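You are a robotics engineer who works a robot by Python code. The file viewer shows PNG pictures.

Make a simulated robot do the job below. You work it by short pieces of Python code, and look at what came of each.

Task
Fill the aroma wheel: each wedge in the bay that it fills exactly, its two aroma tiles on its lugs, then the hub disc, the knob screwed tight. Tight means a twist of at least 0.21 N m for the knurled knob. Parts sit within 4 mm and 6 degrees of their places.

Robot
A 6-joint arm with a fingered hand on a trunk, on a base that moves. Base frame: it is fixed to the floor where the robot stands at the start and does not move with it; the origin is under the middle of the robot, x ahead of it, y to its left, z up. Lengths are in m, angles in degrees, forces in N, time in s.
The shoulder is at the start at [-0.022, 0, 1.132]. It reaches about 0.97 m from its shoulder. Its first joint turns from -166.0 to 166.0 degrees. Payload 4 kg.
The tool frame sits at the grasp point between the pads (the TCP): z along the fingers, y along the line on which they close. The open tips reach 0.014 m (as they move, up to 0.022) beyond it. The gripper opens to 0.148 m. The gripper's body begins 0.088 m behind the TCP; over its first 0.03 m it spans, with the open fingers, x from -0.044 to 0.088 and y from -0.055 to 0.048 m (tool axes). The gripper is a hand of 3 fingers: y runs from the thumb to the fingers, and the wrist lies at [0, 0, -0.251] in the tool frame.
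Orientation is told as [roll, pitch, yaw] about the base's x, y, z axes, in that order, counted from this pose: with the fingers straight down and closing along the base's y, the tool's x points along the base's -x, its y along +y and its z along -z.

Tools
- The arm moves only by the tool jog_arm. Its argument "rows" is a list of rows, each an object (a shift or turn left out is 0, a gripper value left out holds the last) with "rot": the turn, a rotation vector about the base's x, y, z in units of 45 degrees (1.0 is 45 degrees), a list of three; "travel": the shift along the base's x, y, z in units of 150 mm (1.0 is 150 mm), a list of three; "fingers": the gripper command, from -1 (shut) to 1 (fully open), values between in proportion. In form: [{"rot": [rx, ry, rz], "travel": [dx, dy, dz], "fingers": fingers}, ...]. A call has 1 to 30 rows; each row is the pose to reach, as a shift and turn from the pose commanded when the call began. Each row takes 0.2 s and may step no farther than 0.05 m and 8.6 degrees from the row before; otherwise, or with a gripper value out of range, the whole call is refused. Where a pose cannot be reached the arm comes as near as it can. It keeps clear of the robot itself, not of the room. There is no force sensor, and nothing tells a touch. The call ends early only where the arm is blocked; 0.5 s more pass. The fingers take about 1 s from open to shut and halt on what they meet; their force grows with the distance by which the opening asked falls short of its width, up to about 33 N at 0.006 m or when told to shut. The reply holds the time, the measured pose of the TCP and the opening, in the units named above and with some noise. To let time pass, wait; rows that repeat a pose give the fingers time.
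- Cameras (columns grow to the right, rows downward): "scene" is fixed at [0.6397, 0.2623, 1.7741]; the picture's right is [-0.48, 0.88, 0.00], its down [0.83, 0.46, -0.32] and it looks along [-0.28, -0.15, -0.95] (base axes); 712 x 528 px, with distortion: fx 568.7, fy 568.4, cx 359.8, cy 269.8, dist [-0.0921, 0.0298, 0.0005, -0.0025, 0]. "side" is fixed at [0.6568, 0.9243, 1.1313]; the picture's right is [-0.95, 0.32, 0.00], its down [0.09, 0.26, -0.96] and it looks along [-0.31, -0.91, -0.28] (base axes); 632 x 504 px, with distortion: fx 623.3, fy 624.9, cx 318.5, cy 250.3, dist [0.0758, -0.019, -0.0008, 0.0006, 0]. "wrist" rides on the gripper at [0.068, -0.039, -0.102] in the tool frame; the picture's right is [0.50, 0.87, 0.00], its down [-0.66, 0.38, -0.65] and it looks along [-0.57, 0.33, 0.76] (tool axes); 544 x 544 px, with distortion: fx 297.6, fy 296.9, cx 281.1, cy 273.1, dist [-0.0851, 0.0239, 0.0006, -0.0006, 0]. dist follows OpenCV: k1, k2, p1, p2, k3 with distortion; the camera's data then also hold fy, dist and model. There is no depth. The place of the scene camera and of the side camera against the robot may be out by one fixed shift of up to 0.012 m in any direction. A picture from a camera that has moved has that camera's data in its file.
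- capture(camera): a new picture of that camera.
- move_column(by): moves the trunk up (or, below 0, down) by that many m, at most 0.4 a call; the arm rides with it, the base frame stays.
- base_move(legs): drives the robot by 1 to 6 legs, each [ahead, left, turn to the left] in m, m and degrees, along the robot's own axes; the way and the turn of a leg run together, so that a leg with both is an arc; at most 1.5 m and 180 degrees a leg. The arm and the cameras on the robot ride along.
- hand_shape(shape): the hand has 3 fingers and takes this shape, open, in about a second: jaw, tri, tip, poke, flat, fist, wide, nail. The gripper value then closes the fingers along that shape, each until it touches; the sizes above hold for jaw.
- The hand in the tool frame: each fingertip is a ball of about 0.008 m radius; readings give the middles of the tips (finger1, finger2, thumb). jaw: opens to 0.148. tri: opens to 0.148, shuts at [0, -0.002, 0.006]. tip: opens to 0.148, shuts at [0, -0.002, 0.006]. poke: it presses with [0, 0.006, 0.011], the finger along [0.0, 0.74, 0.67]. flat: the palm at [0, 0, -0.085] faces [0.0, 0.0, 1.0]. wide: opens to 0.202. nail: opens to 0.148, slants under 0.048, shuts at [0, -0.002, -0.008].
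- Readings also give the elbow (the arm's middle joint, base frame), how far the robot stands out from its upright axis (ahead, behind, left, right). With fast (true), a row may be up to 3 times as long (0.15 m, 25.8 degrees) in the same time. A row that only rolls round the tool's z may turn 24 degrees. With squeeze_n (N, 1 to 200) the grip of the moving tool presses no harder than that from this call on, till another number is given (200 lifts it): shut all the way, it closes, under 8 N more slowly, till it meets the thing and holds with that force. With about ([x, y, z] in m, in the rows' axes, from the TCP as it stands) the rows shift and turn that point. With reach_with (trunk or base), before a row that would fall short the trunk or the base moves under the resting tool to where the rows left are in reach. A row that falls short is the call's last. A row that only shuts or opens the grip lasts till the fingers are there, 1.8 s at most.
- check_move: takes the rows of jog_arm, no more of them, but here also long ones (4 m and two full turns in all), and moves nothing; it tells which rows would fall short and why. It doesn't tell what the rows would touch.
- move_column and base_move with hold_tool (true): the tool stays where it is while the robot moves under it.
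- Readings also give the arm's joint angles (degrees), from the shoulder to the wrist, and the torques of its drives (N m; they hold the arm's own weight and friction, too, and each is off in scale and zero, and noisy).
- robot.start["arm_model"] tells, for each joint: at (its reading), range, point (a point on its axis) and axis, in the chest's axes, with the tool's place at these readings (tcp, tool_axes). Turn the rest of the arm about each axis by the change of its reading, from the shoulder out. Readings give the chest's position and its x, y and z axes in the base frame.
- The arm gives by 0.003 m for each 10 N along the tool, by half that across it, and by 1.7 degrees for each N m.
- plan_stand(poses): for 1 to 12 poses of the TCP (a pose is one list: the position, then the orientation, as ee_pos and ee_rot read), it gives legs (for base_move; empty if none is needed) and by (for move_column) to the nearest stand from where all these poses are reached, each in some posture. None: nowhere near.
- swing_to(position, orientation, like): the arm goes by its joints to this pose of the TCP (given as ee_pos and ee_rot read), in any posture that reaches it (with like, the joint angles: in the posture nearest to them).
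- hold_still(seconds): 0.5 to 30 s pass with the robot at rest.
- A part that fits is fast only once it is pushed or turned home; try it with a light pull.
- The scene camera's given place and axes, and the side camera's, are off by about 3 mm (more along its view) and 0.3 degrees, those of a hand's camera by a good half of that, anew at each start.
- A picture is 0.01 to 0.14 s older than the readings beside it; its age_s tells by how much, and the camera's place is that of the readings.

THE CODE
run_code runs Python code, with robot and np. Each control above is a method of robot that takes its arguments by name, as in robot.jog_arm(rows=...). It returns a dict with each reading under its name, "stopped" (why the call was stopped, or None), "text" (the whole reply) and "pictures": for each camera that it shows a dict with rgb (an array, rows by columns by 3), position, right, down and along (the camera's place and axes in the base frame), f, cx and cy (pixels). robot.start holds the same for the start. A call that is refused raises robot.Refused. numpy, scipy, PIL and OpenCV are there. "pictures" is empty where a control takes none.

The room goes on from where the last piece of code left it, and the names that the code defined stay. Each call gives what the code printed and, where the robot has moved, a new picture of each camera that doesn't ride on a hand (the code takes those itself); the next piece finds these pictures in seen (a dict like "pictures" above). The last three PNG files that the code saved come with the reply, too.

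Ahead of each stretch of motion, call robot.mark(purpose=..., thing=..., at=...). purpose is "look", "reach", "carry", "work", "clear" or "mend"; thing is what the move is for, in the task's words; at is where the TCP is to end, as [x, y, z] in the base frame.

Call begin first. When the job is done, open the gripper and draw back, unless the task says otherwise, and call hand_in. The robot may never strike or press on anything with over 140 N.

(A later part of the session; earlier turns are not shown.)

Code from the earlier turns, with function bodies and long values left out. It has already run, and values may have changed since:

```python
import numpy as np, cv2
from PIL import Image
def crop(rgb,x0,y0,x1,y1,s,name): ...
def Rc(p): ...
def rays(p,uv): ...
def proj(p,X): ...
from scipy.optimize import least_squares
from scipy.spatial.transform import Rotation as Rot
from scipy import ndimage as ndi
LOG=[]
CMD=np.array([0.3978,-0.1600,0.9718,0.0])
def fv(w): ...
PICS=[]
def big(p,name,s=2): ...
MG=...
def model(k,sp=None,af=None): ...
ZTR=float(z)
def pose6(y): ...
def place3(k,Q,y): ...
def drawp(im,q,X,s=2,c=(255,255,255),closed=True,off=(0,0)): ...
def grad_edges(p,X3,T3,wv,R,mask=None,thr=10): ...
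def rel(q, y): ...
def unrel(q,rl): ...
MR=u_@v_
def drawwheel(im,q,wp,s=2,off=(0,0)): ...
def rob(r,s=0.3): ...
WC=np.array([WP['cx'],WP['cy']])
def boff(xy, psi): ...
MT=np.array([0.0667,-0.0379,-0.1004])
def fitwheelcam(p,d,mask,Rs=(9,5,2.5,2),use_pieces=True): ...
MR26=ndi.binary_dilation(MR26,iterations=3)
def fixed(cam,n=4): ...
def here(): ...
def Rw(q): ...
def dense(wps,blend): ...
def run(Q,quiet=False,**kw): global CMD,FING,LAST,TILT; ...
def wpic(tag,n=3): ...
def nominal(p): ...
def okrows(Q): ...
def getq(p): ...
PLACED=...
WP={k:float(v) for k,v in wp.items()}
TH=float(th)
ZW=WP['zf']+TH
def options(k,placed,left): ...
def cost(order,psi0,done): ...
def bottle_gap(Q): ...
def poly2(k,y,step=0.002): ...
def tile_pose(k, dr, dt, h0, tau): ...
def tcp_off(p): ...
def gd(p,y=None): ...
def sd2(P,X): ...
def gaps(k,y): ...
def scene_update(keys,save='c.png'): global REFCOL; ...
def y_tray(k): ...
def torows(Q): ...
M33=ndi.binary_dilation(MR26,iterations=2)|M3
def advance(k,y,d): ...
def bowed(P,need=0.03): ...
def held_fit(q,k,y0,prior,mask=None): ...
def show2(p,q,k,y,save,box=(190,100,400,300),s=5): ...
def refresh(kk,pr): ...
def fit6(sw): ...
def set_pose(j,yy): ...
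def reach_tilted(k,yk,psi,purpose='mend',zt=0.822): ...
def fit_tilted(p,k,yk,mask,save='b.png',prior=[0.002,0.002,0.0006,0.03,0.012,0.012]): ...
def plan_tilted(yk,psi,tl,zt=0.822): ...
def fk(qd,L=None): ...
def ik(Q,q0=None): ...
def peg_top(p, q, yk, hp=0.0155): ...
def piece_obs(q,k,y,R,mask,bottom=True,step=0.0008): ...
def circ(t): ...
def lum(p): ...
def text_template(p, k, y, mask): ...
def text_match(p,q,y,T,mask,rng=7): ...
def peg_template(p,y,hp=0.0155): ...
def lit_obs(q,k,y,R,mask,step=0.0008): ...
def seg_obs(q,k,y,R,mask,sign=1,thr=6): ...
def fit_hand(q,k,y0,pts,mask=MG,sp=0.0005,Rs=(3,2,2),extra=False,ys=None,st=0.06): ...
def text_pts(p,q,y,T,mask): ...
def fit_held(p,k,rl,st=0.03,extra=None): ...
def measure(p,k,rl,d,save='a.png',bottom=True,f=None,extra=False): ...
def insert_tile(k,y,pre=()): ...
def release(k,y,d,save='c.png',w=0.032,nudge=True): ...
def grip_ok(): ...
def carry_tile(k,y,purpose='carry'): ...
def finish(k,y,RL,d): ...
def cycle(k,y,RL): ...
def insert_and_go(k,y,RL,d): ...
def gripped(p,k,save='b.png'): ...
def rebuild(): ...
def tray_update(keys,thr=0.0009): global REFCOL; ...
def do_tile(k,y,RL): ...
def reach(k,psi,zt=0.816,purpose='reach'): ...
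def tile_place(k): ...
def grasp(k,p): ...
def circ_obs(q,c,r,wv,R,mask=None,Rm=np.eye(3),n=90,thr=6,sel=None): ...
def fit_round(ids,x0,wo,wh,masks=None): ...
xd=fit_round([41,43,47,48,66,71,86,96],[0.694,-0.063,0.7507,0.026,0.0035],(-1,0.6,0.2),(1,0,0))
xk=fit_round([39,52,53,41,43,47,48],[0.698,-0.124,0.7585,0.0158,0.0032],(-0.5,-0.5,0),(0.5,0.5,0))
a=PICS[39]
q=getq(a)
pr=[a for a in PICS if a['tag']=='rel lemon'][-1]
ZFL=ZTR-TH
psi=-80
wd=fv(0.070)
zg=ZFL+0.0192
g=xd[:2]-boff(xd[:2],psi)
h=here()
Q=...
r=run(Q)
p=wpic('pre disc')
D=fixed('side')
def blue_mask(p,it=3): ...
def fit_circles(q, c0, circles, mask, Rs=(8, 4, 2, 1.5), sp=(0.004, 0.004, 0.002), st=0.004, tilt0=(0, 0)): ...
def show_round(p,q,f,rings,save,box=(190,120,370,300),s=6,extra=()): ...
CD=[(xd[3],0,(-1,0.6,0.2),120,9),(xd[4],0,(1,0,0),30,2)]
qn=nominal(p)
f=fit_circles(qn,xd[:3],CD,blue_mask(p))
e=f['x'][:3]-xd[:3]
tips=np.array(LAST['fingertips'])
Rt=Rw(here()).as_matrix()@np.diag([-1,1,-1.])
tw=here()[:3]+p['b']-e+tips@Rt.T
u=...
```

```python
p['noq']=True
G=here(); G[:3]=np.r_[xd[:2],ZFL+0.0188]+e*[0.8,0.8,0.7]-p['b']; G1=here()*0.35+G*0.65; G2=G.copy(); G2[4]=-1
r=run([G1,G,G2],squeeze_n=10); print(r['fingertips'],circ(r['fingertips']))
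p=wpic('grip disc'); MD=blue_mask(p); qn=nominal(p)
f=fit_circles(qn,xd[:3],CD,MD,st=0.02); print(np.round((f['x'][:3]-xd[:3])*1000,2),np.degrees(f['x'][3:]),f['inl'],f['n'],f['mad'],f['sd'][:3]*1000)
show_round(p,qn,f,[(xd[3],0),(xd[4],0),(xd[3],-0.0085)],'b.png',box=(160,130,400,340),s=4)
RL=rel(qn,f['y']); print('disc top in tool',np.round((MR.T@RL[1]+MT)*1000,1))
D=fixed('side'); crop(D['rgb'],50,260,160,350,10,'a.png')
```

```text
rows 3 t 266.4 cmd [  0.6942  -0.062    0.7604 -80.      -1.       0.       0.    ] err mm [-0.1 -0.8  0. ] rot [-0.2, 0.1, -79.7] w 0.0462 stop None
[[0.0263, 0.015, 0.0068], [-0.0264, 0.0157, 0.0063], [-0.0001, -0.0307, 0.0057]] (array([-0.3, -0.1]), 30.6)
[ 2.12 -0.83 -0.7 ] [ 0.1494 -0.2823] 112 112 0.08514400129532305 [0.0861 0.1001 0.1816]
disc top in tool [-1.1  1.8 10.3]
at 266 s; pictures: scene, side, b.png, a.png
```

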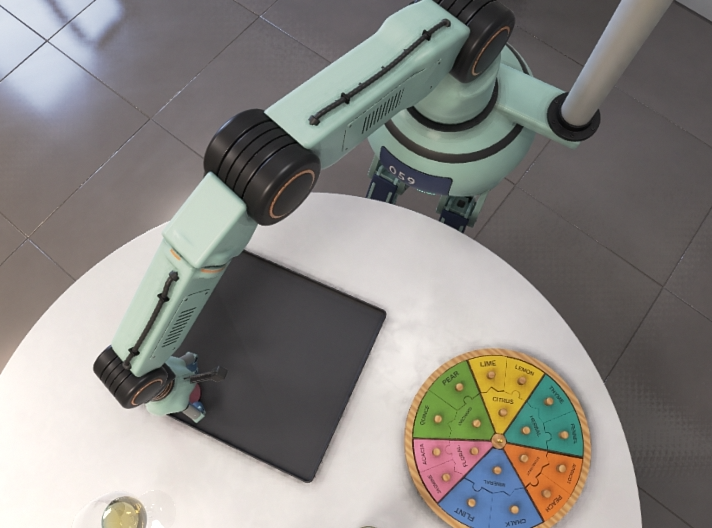

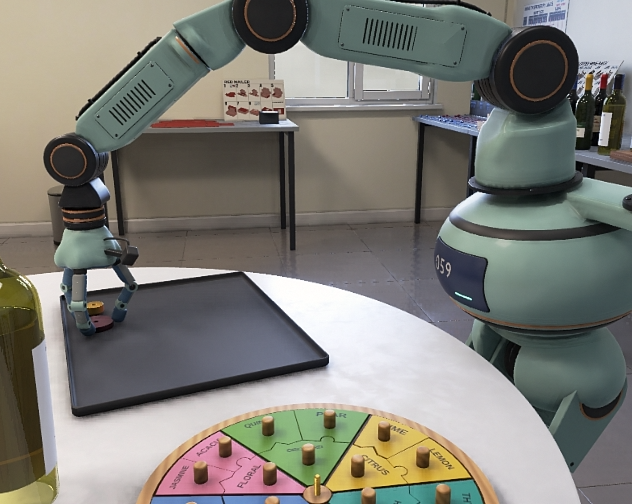

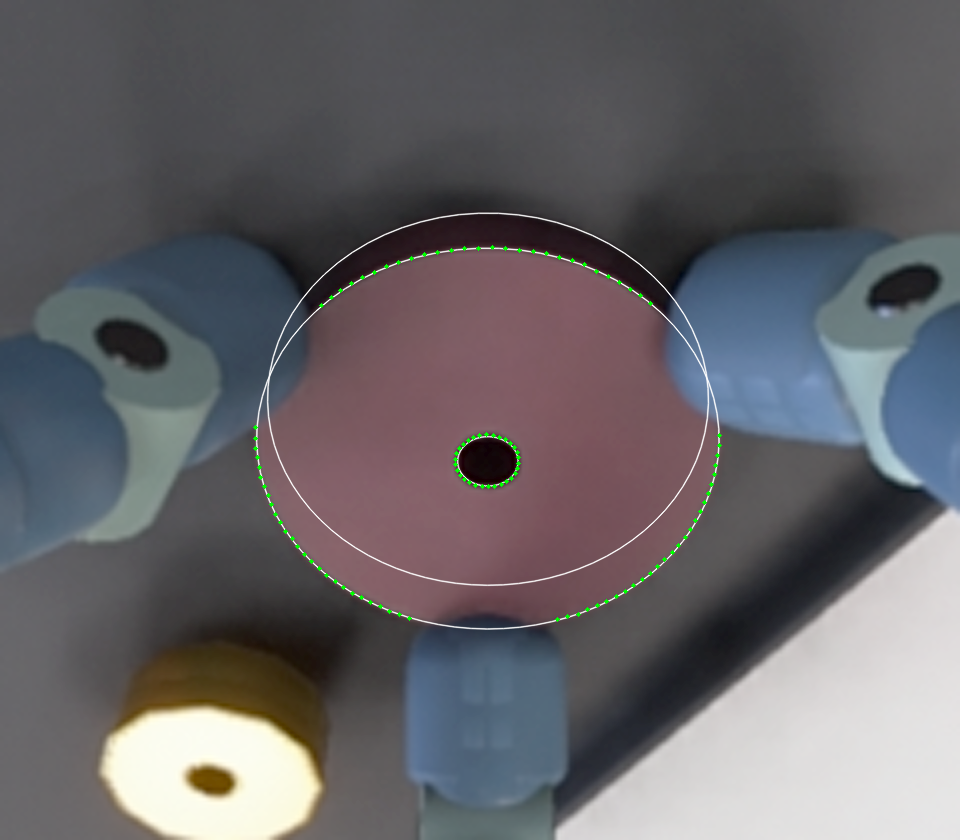

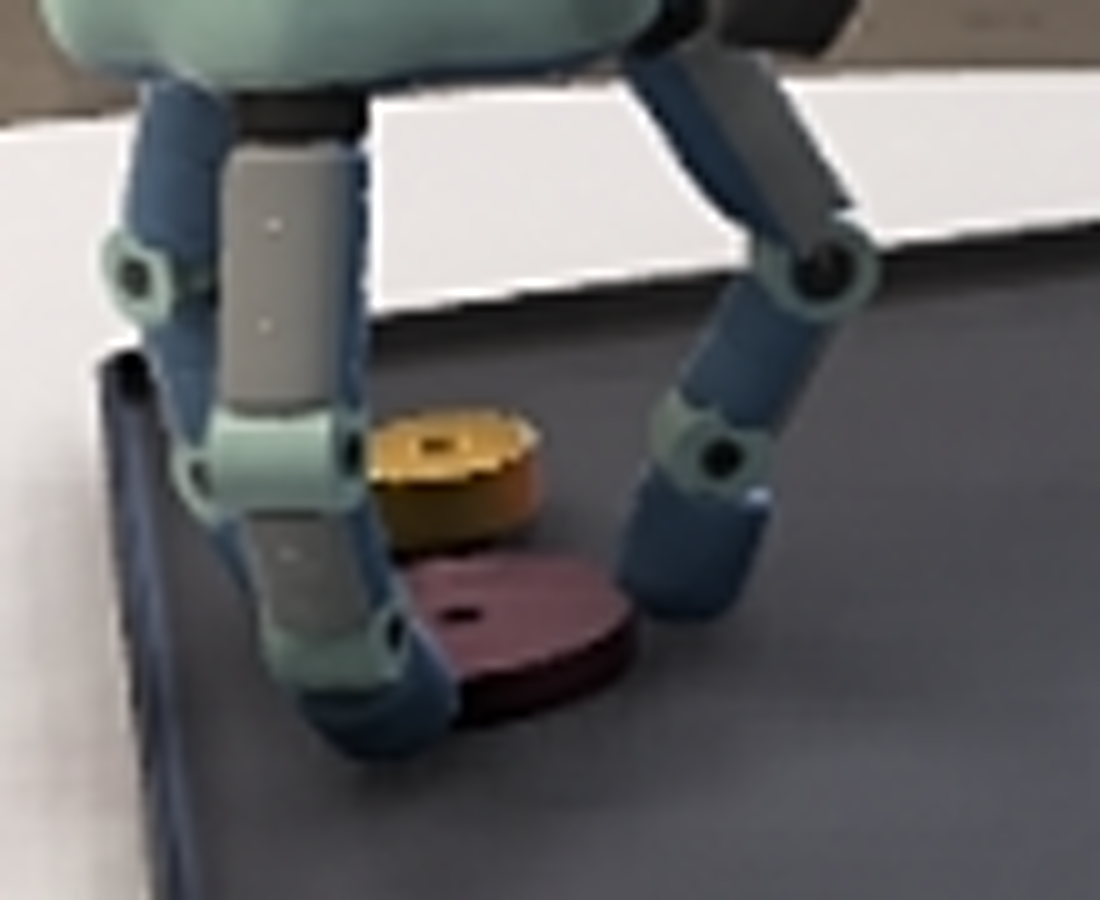

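```python
tips=np.array(LAST['fingertips']); Rt=Rw(here()).as_matrix()@np.diag([-1,1,-1.]); e2=np.r_[e[:2],f['x'][2]-xd[2]]; tw=here()[:3]+p['b']-e2+tips@Rt.T
s_=12; x0,y0=65,295; im=cv2.resize(D['rgb'][y0:345,x0:140],None,fx=s_,fy=s_,interpolation=cv2.INTER_CUBIC); im=(255*(im/255.)**0.55).astype(np.uint8)
tp=lambda X:np.round(((proj(D,X)-(x0,y0)+0.5)*s_-0.5)*16).astype(np.int32); a=np.linspace(0,2*np.pi,60)
c=f['x'][:3]-e2
for dz in (0,-0.0085): cv2.polylines(im,[tp(c+np.c_[xd[3]*np.cos(a),xd[3]*np.sin(a),0*a+dz])],True,(255,255,0),1,cv2.LINE_AA,4)
for t in tw:
    cv2.polylines(im,[tp(t+0.008*(np.outer(np.cos(a),D['right'])+np.outer(np.sin(a),D['down'])))],True,(255,255,255),1,cv2.LINE_AA,4)
    cv2.circle(im,tuple((tp(np.r_[t[:2],ZFL][None])[0]//16).tolist()),3,(255,0,0),-1)
Image.fromarray(im).save('a.png'); print(np.round(tw*1000,1))
x0,y0=160,130; s_=4; im=cv2.resize(p['rgb'][y0:340,x0:400],None,fx=s_,fy=s_,interpolation=cv2.INTER_CUBIC); im=(255*(im/255.)**0.6).astype(np.uint8)
for t in here()[:3]+p['b']+tips@Rt.T:
    v=t-qn['position']; v/=np.linalg.norm(v); u1=np.cross(v,[0,0,1]); u1/=np.linalg.norm(u1); u2=np.cross(v,u1)
    cv2.polylines(im,[np.round(((proj(qn,t+0.008*(np.outer(np.cos(a),u1)+np.outer(np.sin(a),u2)))-(x0,y0)+0.5)*s_-0.5)*16).astype(np.int32)],True,(255,255,255),1,cv2.LINE_AA,4)
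Image.fromarray(im).save('b.png')
```

```text
[[703.9 -33.9 754.3]
 [713.7 -85.6 754.8]
 [663.5 -67.8 755.4]]
at 266 s; pictures: a.png, b.png
```

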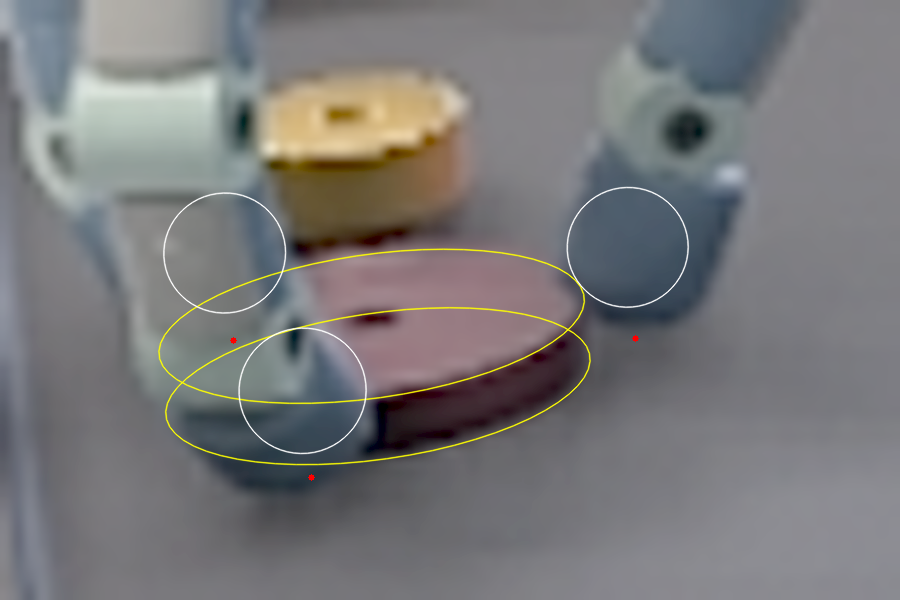

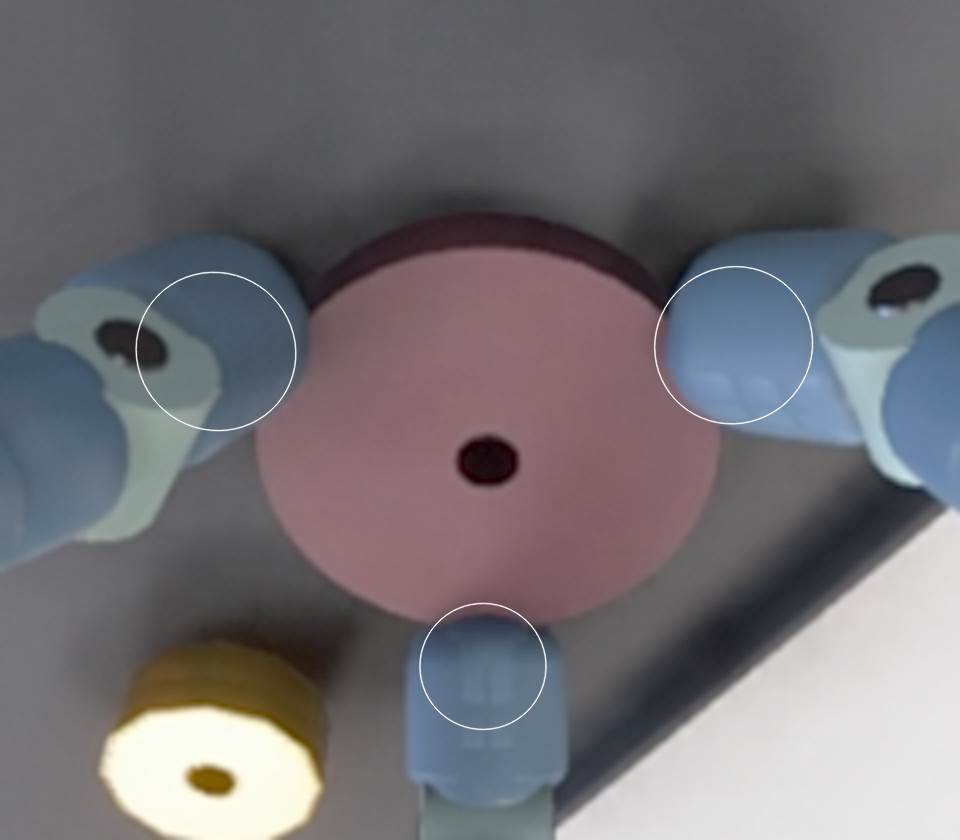

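```python
robot.mark(purpose='reach',thing='hub disc',at=[float(CMD[0]),float(CMD[1]),float(CMD[2]-0.0024)])
G0=here(); G0[4]=fv(0.064); G1=G0.copy(); G1[2]-=0.0024; G1[:2]+=[0.0008,-0.0003]; G2=G1.copy(); G2[4]=-1
r=run([G0,G1,G1,G2],squeeze_n=10); print(r['fingertips'],circ(r['fingertips']),r['joint torques'],LOG[-2]['joint torques'])
p=wpic('grip disc'); p['noq']=True; MD=blue_mask(p); qn=nominal(p)
f=fit_circles(qn,f['x'][:3],CD,MD,st=0.02); print(np.round((f['x'][:3]-xd[:3])*1000,2),np.degrees(f['x'][3:]),f['inl'],f['n'],f['mad'],f['sd'][:3]*1000)
show_round(p,qn,f,[(xd[3],0),(xd[4],0),(xd[3],-0.0085)],'b.png',box=(160,130,400,340),s=4)
RL=rel(qn,f['y']); print('disc top in tool',np.round((MR.T@RL[1]+MT)*1000,1))
D=fixed('side'); crop(D['rgb'],65,295,140,345,12,'a.png')
```

```text
rows 4 t 269.0 cmd [  0.695   -0.0623   0.758  -80.      -1.       0.       0.    ] err mm [-0.7 -0.8 -0.1] rot [-0.1, 0.2, -79.7] w 0.0478 stop None
[[0.0278, 0.0168, 0.0046], [-0.0271, 0.0158, 0.005], [-0.0005, -0.0294, 0.005]] (array([0.6, 1.7]), 31.1) [0.43, -22.42, 0.3, -5.35, -0.22, 0.26, 0.0] [0.49, -23.94, 0.26, -5.97, -0.13, 0.15, -0.05]
[ 4.8   0.25 -1.5 ] [-0.2067  0.2237] 113 113 0.10072888519768296 [0.0855 0.0951 0.1706]
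disc top in tool [-0.   3.9  8.7]
at 269 s; pictures: scene, side, b.png, a.png
```

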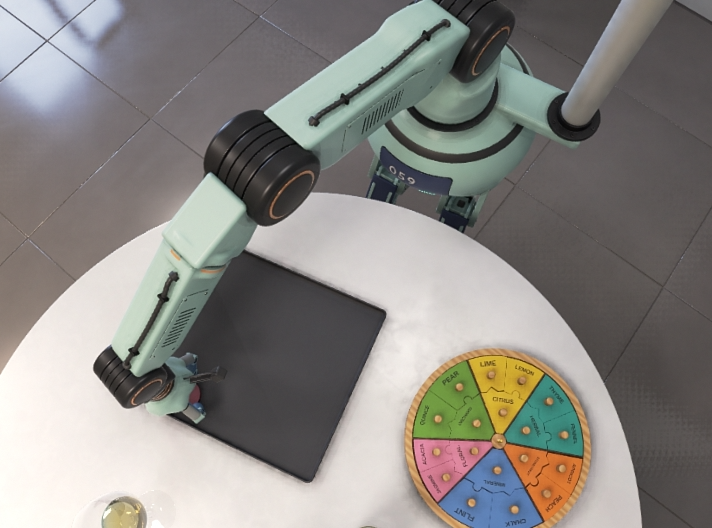

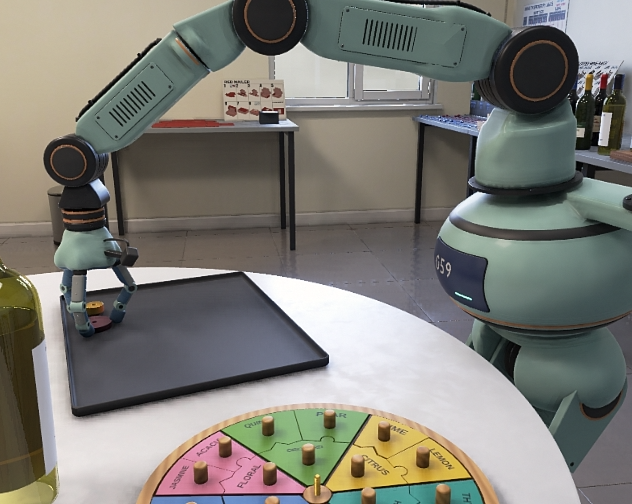

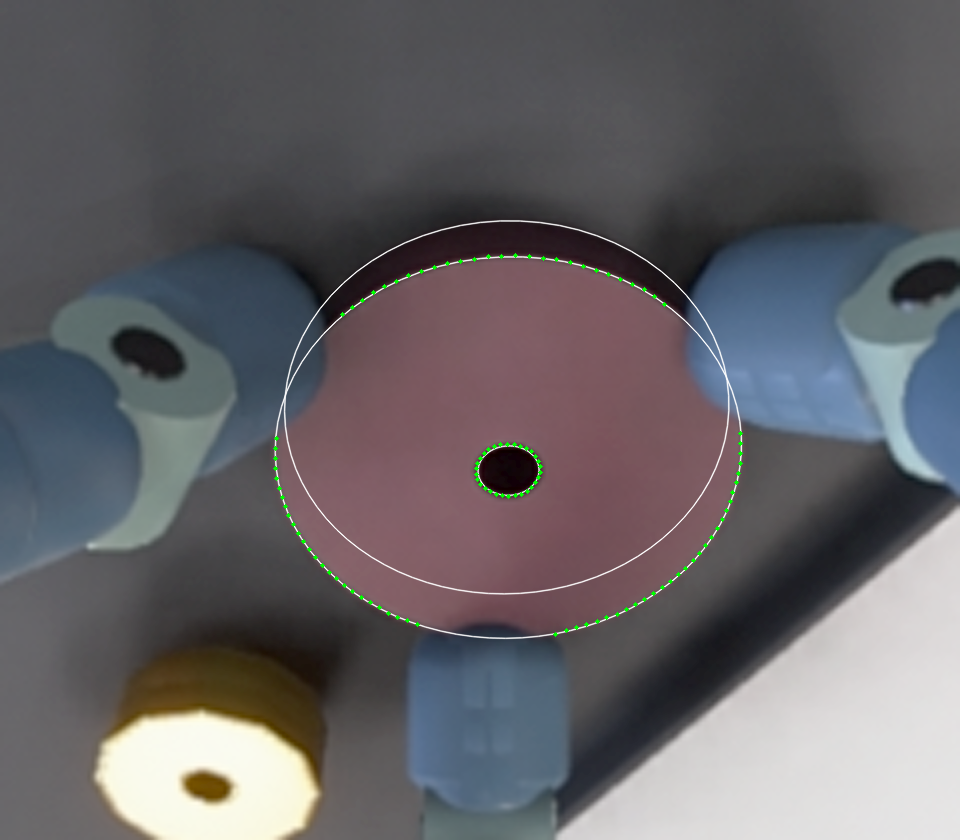

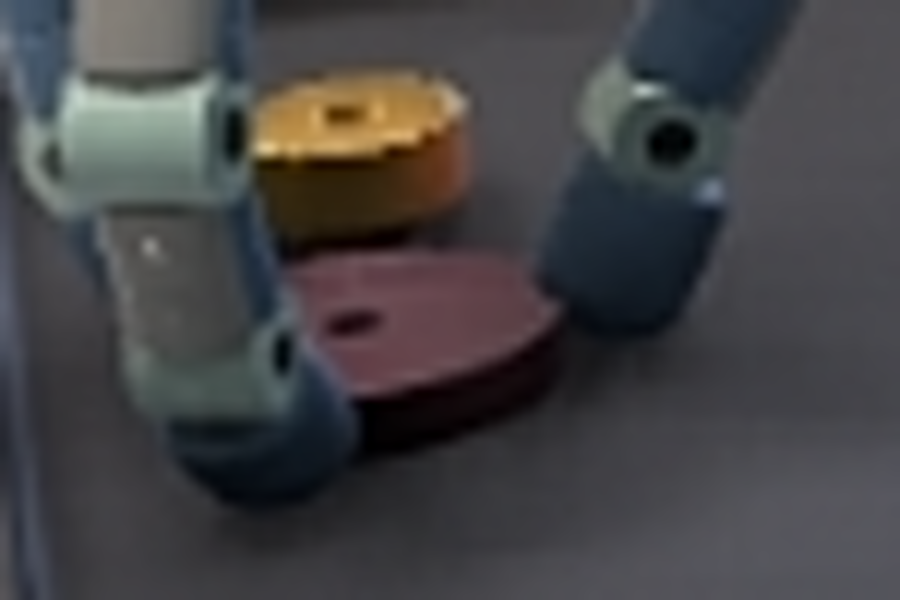

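```python
robot.mark(purpose='carry',thing='hub disc',at=[float(WC[0]),float(WC[1]),float(ZW+0.018)])
RL0=RL; h=here(); Q=[]
for dz in (0.003,0.008,0.014,0.018): G=h.copy(); G[2]+=dz; Q.append(G)
r=run(Q); print(r['fingertips'],circ(r['fingertips']))
p=wpic('lift disc'); p['noq']=True; qn=nominal(p); y0=unrel(qn,RL0)
f=fit_circles(qn,y0[:3],CD,MD,st=0.05); print(np.round((f['x'][:3]-y0[:3])*1000,2),np.degrees(f['x'][3:]),f['inl'],f['n'],f['mad'],f['sd'][:3]*1000)
show_round(p,qn,f,[(xd[3],0),(xd[4],0),(xd[3],-0.0085)],'b.png',box=(160,130,400,340),s=4)
RL=rel(qn,f['y']); print('disc top in tool',np.round((MR.T@RL[1]+MT)*1000,1))
D=fixed('side'); crop(D['rgb'],65,285,140,345,12,'a.png')
```

```text
rows 4 t 270.1 cmd [  0.695   -0.0623   0.776  -80.      -1.       0.       0.    ] err mm [ 0.5 -0.7 -0.1] rot [-0.2, 0.1, -79.7] w 0.0469 stop None
[[0.0278, 0.0168, 0.0046], [-0.0271, 0.0158, 0.005], [0.0006, -0.0285, 0.0043]] (array([0.6, 2.3]), 30.8)
[0.02 0.08 0.39] [ 0.2064 -0.1065] 110 113 0.07619364027480309 [0.0887 0.0988 0.1788]
disc top in tool [0.  3.9 8.3]
at 270 s; pictures: scene, side, b.png, a.png
```

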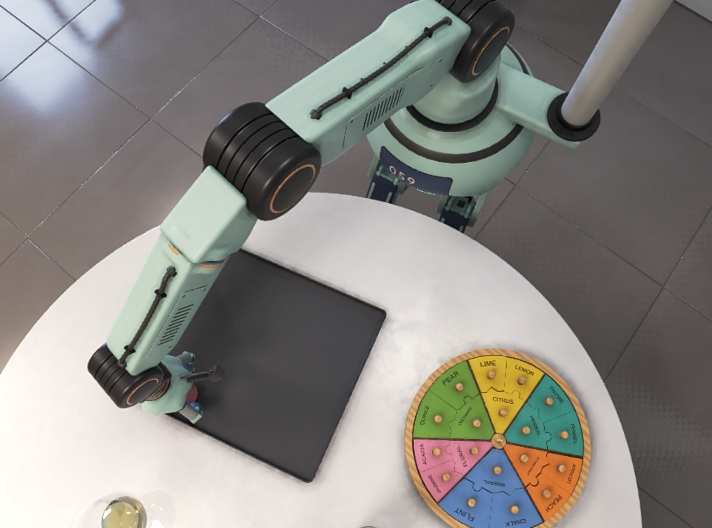

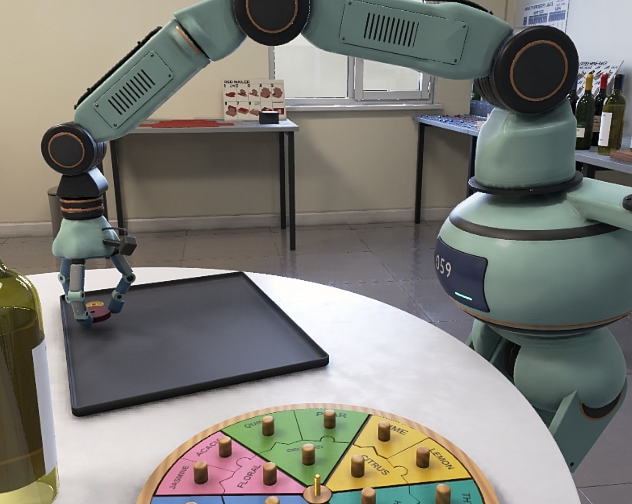

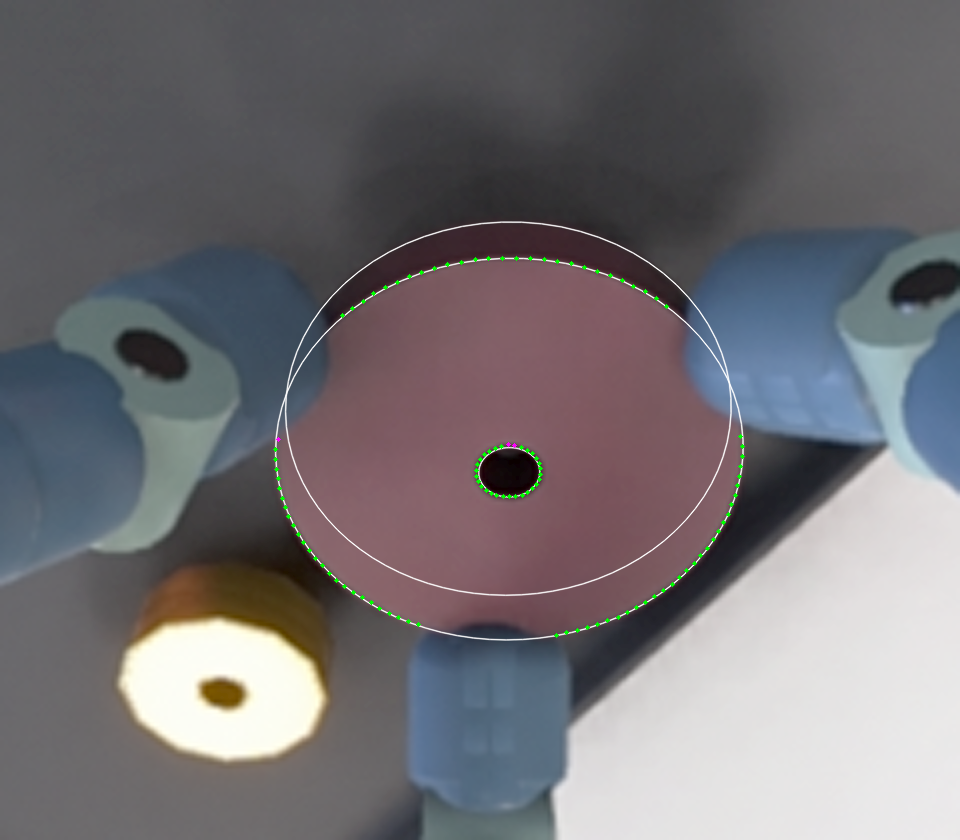

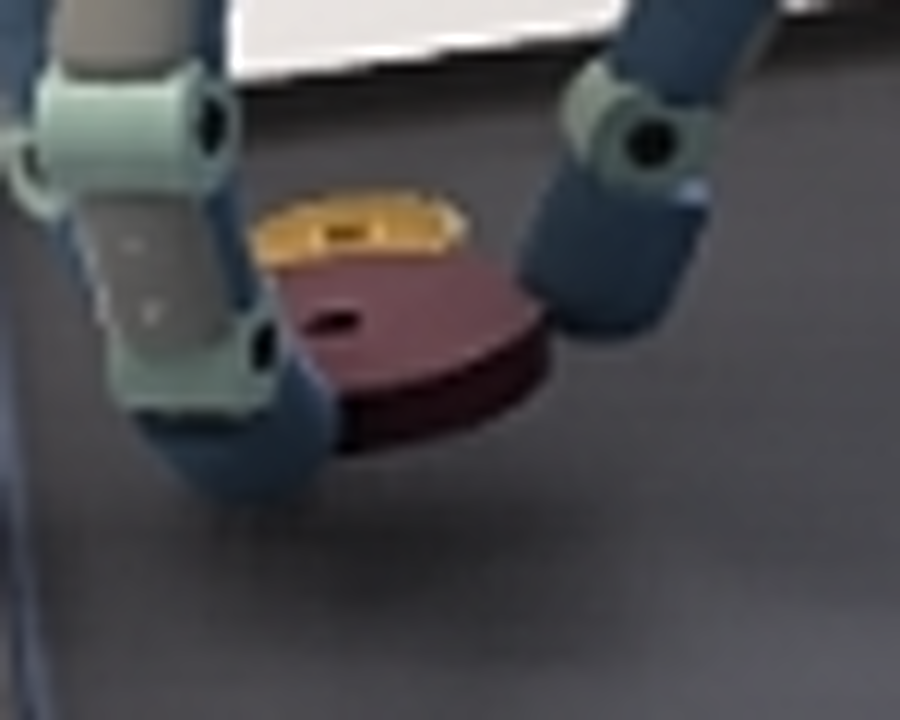

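```python
tiles=[]; ids=[]
for i,a in enumerate(PICS):
    if 'q' not in a or a['cmd'][1]<0.3: continue
    q=getq(a); X=np.r_[WC,0.781]; Xc=Rc(q)@(X-q['position'])
    if Xc[2]<0.03 or np.hypot(*Xc[:2])>1.1*Xc[2]: continue
    u=proj(q,X[None])[0]; m=MR26 if a['tag'].startswith('rel') else MG
    if not(30<u[0]<515 and 30<u[1]<420) or ndi.binary_dilation(m,iterations=6)[int(u[1]),int(u[0])] or a['tag'].startswith('in'): continue
    s=0.016*300/Xc[2]; sc=150/s; M=np.array([[sc,0,150-u[0]*sc],[0,sc,150-u[1]*sc]])
    im=cv2.warpAffine(a['rgb'],M,(300,300),flags=cv2.INTER_CUBIC); im=(255*(im/255.)**0.8).astype(np.uint8); an=np.linspace(0,6.3,30)
    for z in (0.781,ZW): cv2.polylines(im,[np.round((proj(q,np.c_[WC[0]+0.003*np.cos(an),WC[1]+0.003*np.sin(an),0*an+z])@M[:,:2].T+M[:,2])*16).astype(np.int32)],True,(255,0,0),1,cv2.LINE_AA,4)
    cv2.putText(im,'%d %s'%(i,a['tag']),(3,14),0,0.5,(255,255,255),1); tiles.append(im)
tiles=tiles[:20]
while len(tiles)%5: tiles.append(np.zeros((300,300,3),np.uint8))
Image.fromarray(np.vstack([np.hstack(tiles[i:i+5]) for i in range(0,len(tiles),5)])).save('a.png')
x0,y0,s_=295,462,22; im=cv2.resize(D['rgb'][y0:504,x0:340],None,fx=s_,fy=s_,interpolation=cv2.INTER_CUBIC)
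for z in (0.781,ZW): cv2.polylines(im,[np.round(((proj(D,np.c_[WC[0]+0.003*np.cos(an),WC[1]+0.003*np.sin(an),0*an+z])-(x0,y0)+0.5)*s_-0.5)*16).astype(np.int32)],True,(255,0,0),1,cv2.LINE_AA,4)
cv2.polylines(im,[np.round(((proj(D,np.c_[WC[0]+0.013*np.cos(an),WC[1]+0.013*np.sin(an),0*an+ZW])-(x0,y0)+0.5)*s_-0.5)*16).astype(np.int32)],True,(0,255,255),1,cv2.LINE_AA,4)
Image.fromarray(im).save('b.png')
```

```text
at 270 s; pictures: a.png, b.png
```

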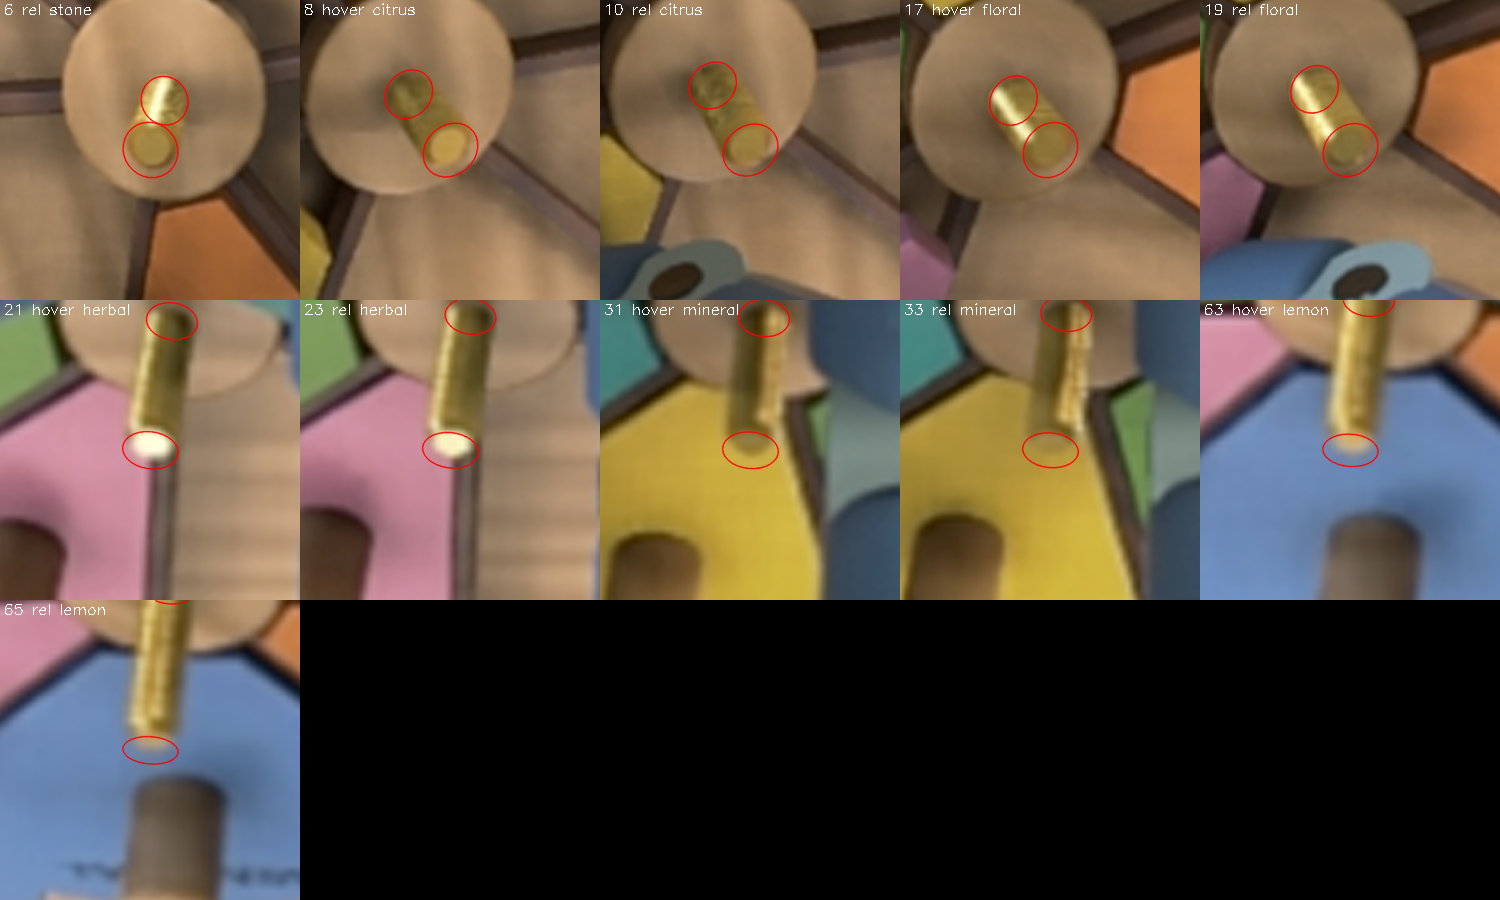

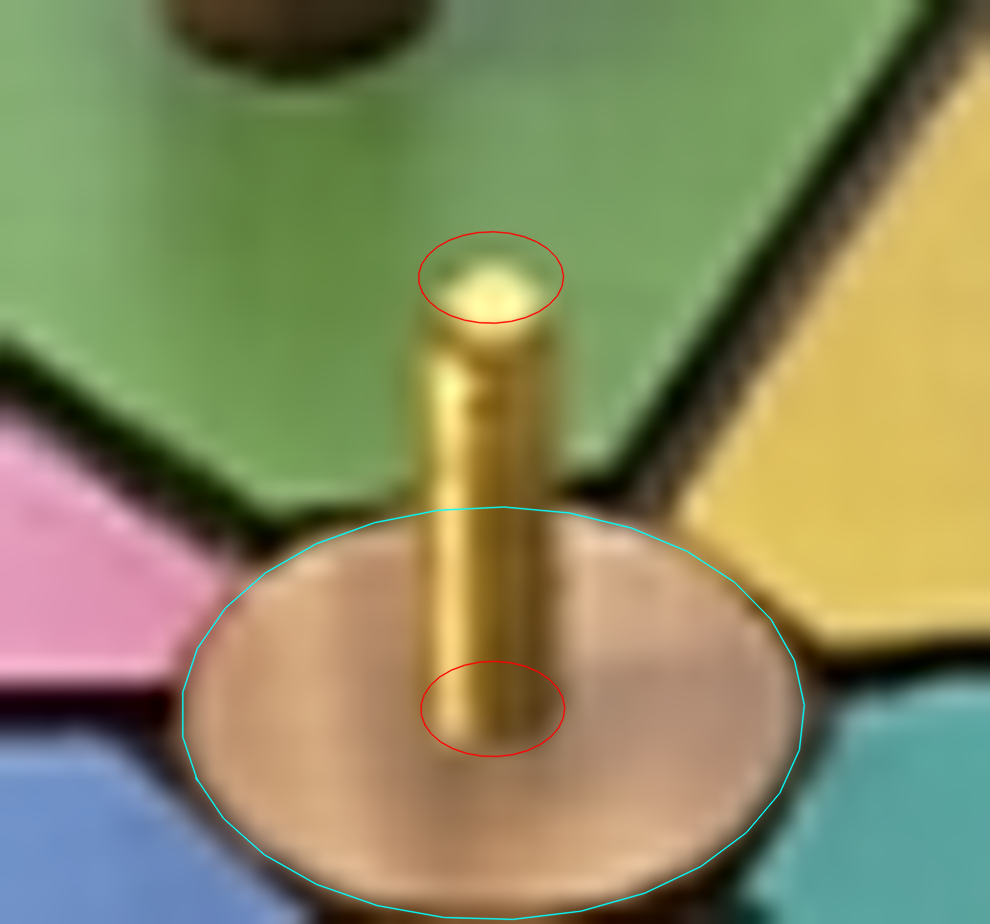

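```python
ZS=0.7798; TD=0.0085
def goal_round(y,pos,psi,level=True):
    # commanded pose that takes the held round part's top centre to pos with its axis upright and the hand at yaw psi
    h=here(); Rh=Rw(h).as_matrix(); ax=Rh.T@pose6(y)[:,2]; G=np.r_[0,0,0,psi,h[4],0,0]
    if level:
        v=Rw(G).apply(ax); G[5:]=np.degrees([v[1],-v[0]])
    b0=np.r_[boff(h[:2],h[3]),0]; G[:3]=pos-b0-Rw(G).as_matrix()@Rh.T@(y[:3]-h[:3]-b0); return G
p2=dict(p); p2.pop('b'); y=unrel(nominal(p2),RL); h=here()
G=goal_round(y,np.r_[WC,ZS+0.0035+TD],-100,level=False); G[:2]-=boff(G[:2],G[3])-boff(h[:2],h[3])
P=dense([h,np.r_[h[:2],0.803,h[3:]],np.r_[G[:2],G[2]+0.022,G[3:]],G],[(0.02,0.05),(0.04,0.018)]); Q=bowed(P); okrows(Q)
print(np.round(Q[:,:3],3).tolist(),bottle_gap(Q))
r=run(Q); print(r['fingertips'],circ(r['fingertips']))
p=wpic('hover disc'); big(p,'a.png')
D=fixed('side'); crop(D['rgb'],260,420,380,504,8,'c.png')
```

```text
[[0.695, -0.062, 0.785], [0.689, -0.047, 0.8], [0.677, -0.013, 0.805], [0.66, 0.031, 0.806], [0.644, 0.076, 0.808], [0.627, 0.12, 0.81], [0.611, 0.164, 0.811], [0.595, 0.209, 0.813], [0.578, 0.253, 0.815], [0.562, 0.297, 0.816], [0.545, 0.342, 0.818], [0.529, 0.386, 0.819], [0.515, 0.423, 0.821], [0.505, 0.45, 0.818], [0.501, 0.462, 0.807], [0.501, 0.462, 0.8]] 0.08445708068092748
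rows 16 t 273.7 cmd [   0.5008    0.4619    0.8001 -100.       -1.        0.        0.    ] err mm [-0.9 -1.3 -0.5] rot [0.1, 0.1, -99.9] w 0.0462 stop None
[[0.028, 0.016, 0.006], [-0.0271, 0.0158, 0.005], [0.0005, -0.0287, 0.0049]] (array([0.5, 2.1]), 30.8)
at 274 s; pictures: scene, side, a.png, c.png
```

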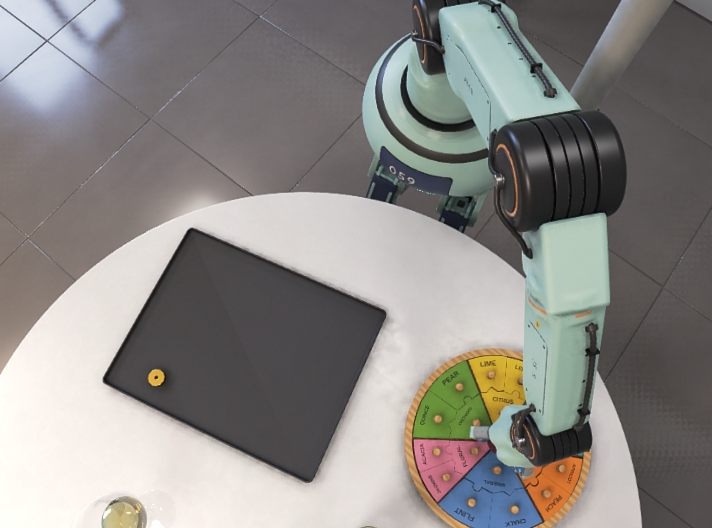

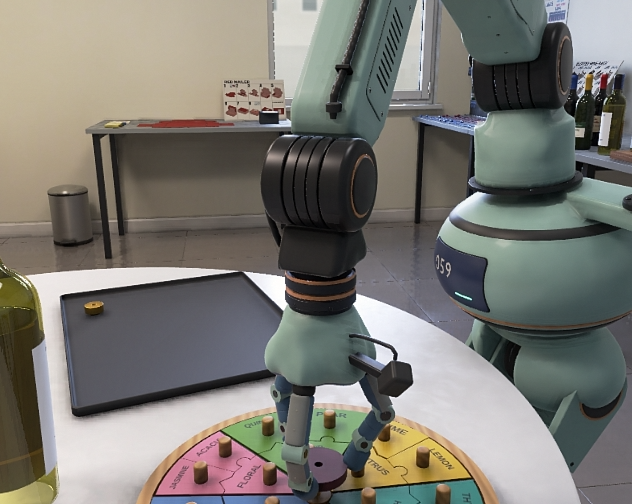

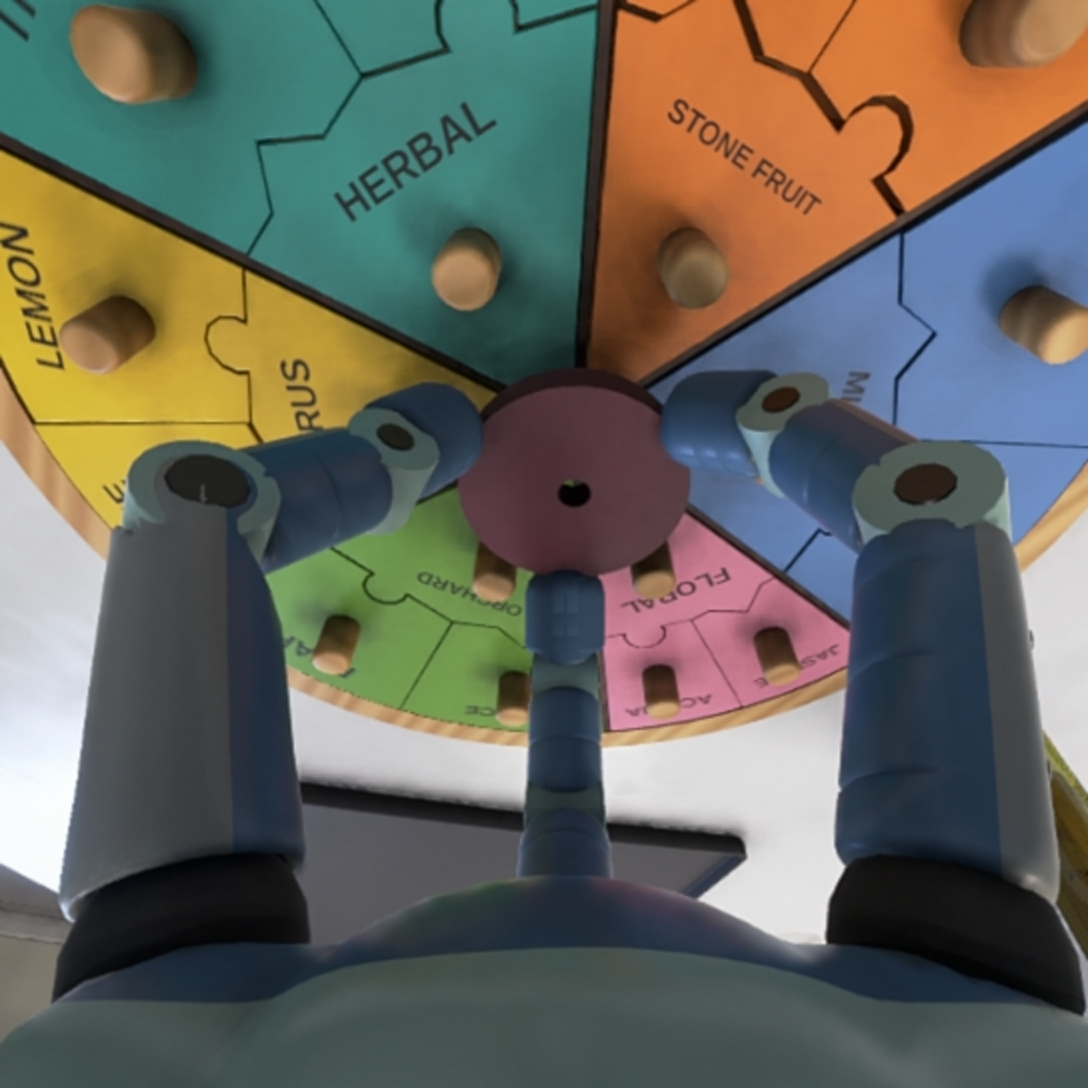

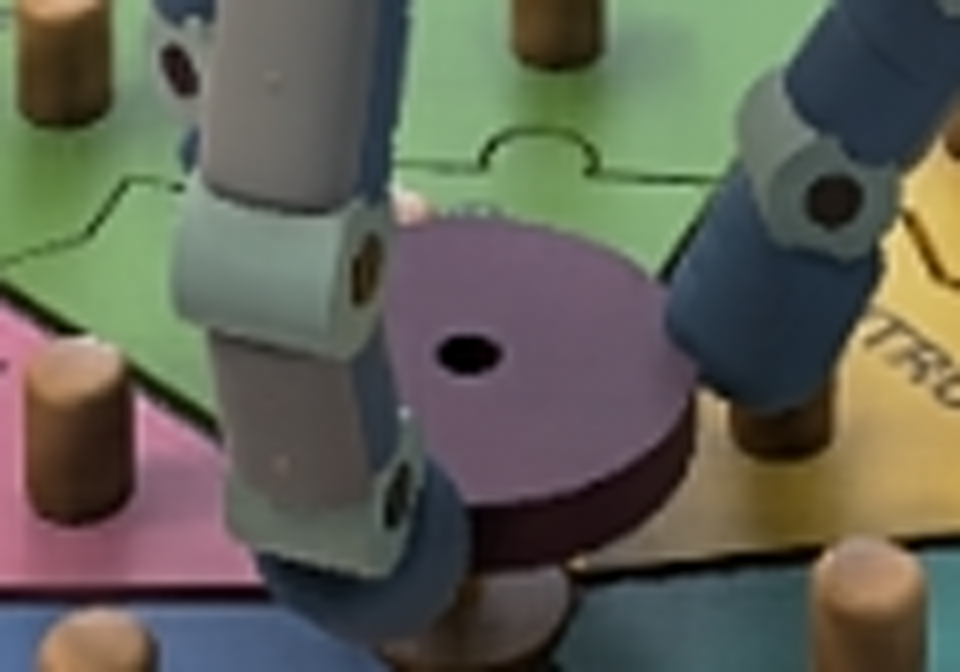

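```python
pl=[a for a in PICS if a['tag']=='grip disc'][-1]
def hand_mask(pl):
    f_=ndi.gaussian_filter(pl['f32'],(0.8,0.8,0)); m=blue_mask(pl,0).copy() if False else ((f_[...,2]>f_[...,0]*1.25+4)|((f_[...,1]>f_[...,0]*1.1+3)&(f_[...,2]>f_[...,0]*1.05)))
    m=ndi.binary_opening(m,iterations=2).astype(np.uint8); return m
m=hand_mask(pl)
for poly in ([(60,262),(70,225),(105,218),(132,232),(135,285),(155,435),(28,465)],[(424,250),(445,220),(490,218),(506,240),(508,265),(534,455),(416,430)],[(258,285),(304,285),(308,445),(256,445)],[(0,440),(544,420),(544,544),(0,544)]):
    cv2.fillPoly(m,[np.array(poly,np.int32)],1)
MDH=ndi.binary_dilation(ndi.binary_fill_holes(ndi.binary_closing(m,iterations=3)),iterations=4); MDH[430:]=True
def round_mask(q,y,r,th,pad=4):
    m=np.zeros((544,544),np.uint8); a=np.linspace(0,6.3,40); Rm=pose6(y)
    cv2.fillPoly(m,[cv2.convexHull(np.round(proj(q,np.concatenate([np.c_[r*np.cos(a),r*np.sin(a),0*a-z] for z in (0,th)])@Rm.T+y[:3])).astype(np.int32))],1); return ndi.binary_dilation(m,iterations=pad)
def measure_round(p,RL,circles,r,th,mask,d0=np.zeros(6),st=0.01,box=(160,130,400,340),save='b.png',Rs=(3,2,1.5)):
    qn=nominal(p); y0=unrel(qn,RL); f=fit_circles(qn,y0[:3],circles,mask,Rs=Rs,sp=(0.002,0.002,0.0006),st=st,tilt0=y0[4:6]); rl=rel(qn,f['y'])
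    print('in hand moved',np.round((f['y']-y0)[:3]*1000,2),np.round(np.degrees((f['y']-y0)[4:]),2),f['inl'],f['n'],'mad %.2f'%f['mad'],'sd',np.round(f['sd'][:3]*1000,2))
    m=mask|round_mask(qn,f['y'],r,th)
    q,d,n,mad,sd=fitwheelcam(p,d0,m); y=unrel(q,rl); p['d']=d; p['q']={a:q[a] for a in ('position','right','down','along')}; p['y']=y
    q2,d2,n2,mad2,sd2=fitwheelcam(p,d,m,Rs=(2.5,2),use_pieces=False); y2=unrel(q2,rl)
    print('cam d',np.round(d[:3]*1000,2),np.round(np.degrees(d[3:]),2),n,'mad %.2f'%mad,'| top centre off the stud',np.round((y[:2]-WC)*1000,2),'z %.2f'%(y[2]*1000),'tilt',np.round(np.degrees(y[4:]),2),'| wheel only',np.round((y2[:2]-WC)*1000,2),'z %.2f'%(y2[2]*1000),n2)
    f2=dict(f); f2['y']=y
    if save: show_round(p,q,f2,[(c[0],c[1]) for c in circles]+[(r,-th)],save,box=box,s=4,extra=[(np.r_[WC,ZS],0.003)])
    return y,rl,d,q
RLl=RL
y,RL,d,q=measure_round(p,RLl,CD,xd[3],TD,MDH)
im=p['rgb'].copy(); im[MDH]//=3; drawwheel(im,q,WP,1,(0,0))
for kk,yy in PLACED.items():
    if np.min((place3(kk,model(kk),yy)-q['position'])@Rc(q)[2])>0.03: drawp(im,q,place3(kk,model(kk),yy),1,off=(0,0))
Image.fromarray(cv2.resize(im,None,fx=2,fy=2)).save('a.png')
g=D['f32'].mean(2); w=np.clip(45-g[459:470,312:325],0,None); v,u=np.mgrid[459:470,312:325]; uh=np.array([(w*u).sum(),(w*v).sum()])/w.sum()
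print('side: hole px',uh,'predicted',proj(D,y[None,:3])[0],'axis at that height',proj(D,np.r_[WC,y[2]][None])[0])
```

```text
in hand moved [-0.11  0.22 -0.54] [-0.53  0.24] 84 85 mad 0.12 sd [0.06 0.15 0.22]
cam d [-1.32  0.24 -0.23] [-0.25 -0.14  0.01] (89, 915) mad 0.23 | top centre off the stud [-1.15 -0.01] z 791.43 tilt [-0.62 -0.07] | wheel only [-1.48 -0.17] z 791.28 (90, 0)
side: hole px [318.0092 463.8272] predicted [317.9717 463.7269] axis at that height [316.7792 463.9888]
at 274 s; pictures: b.png, a.png
```

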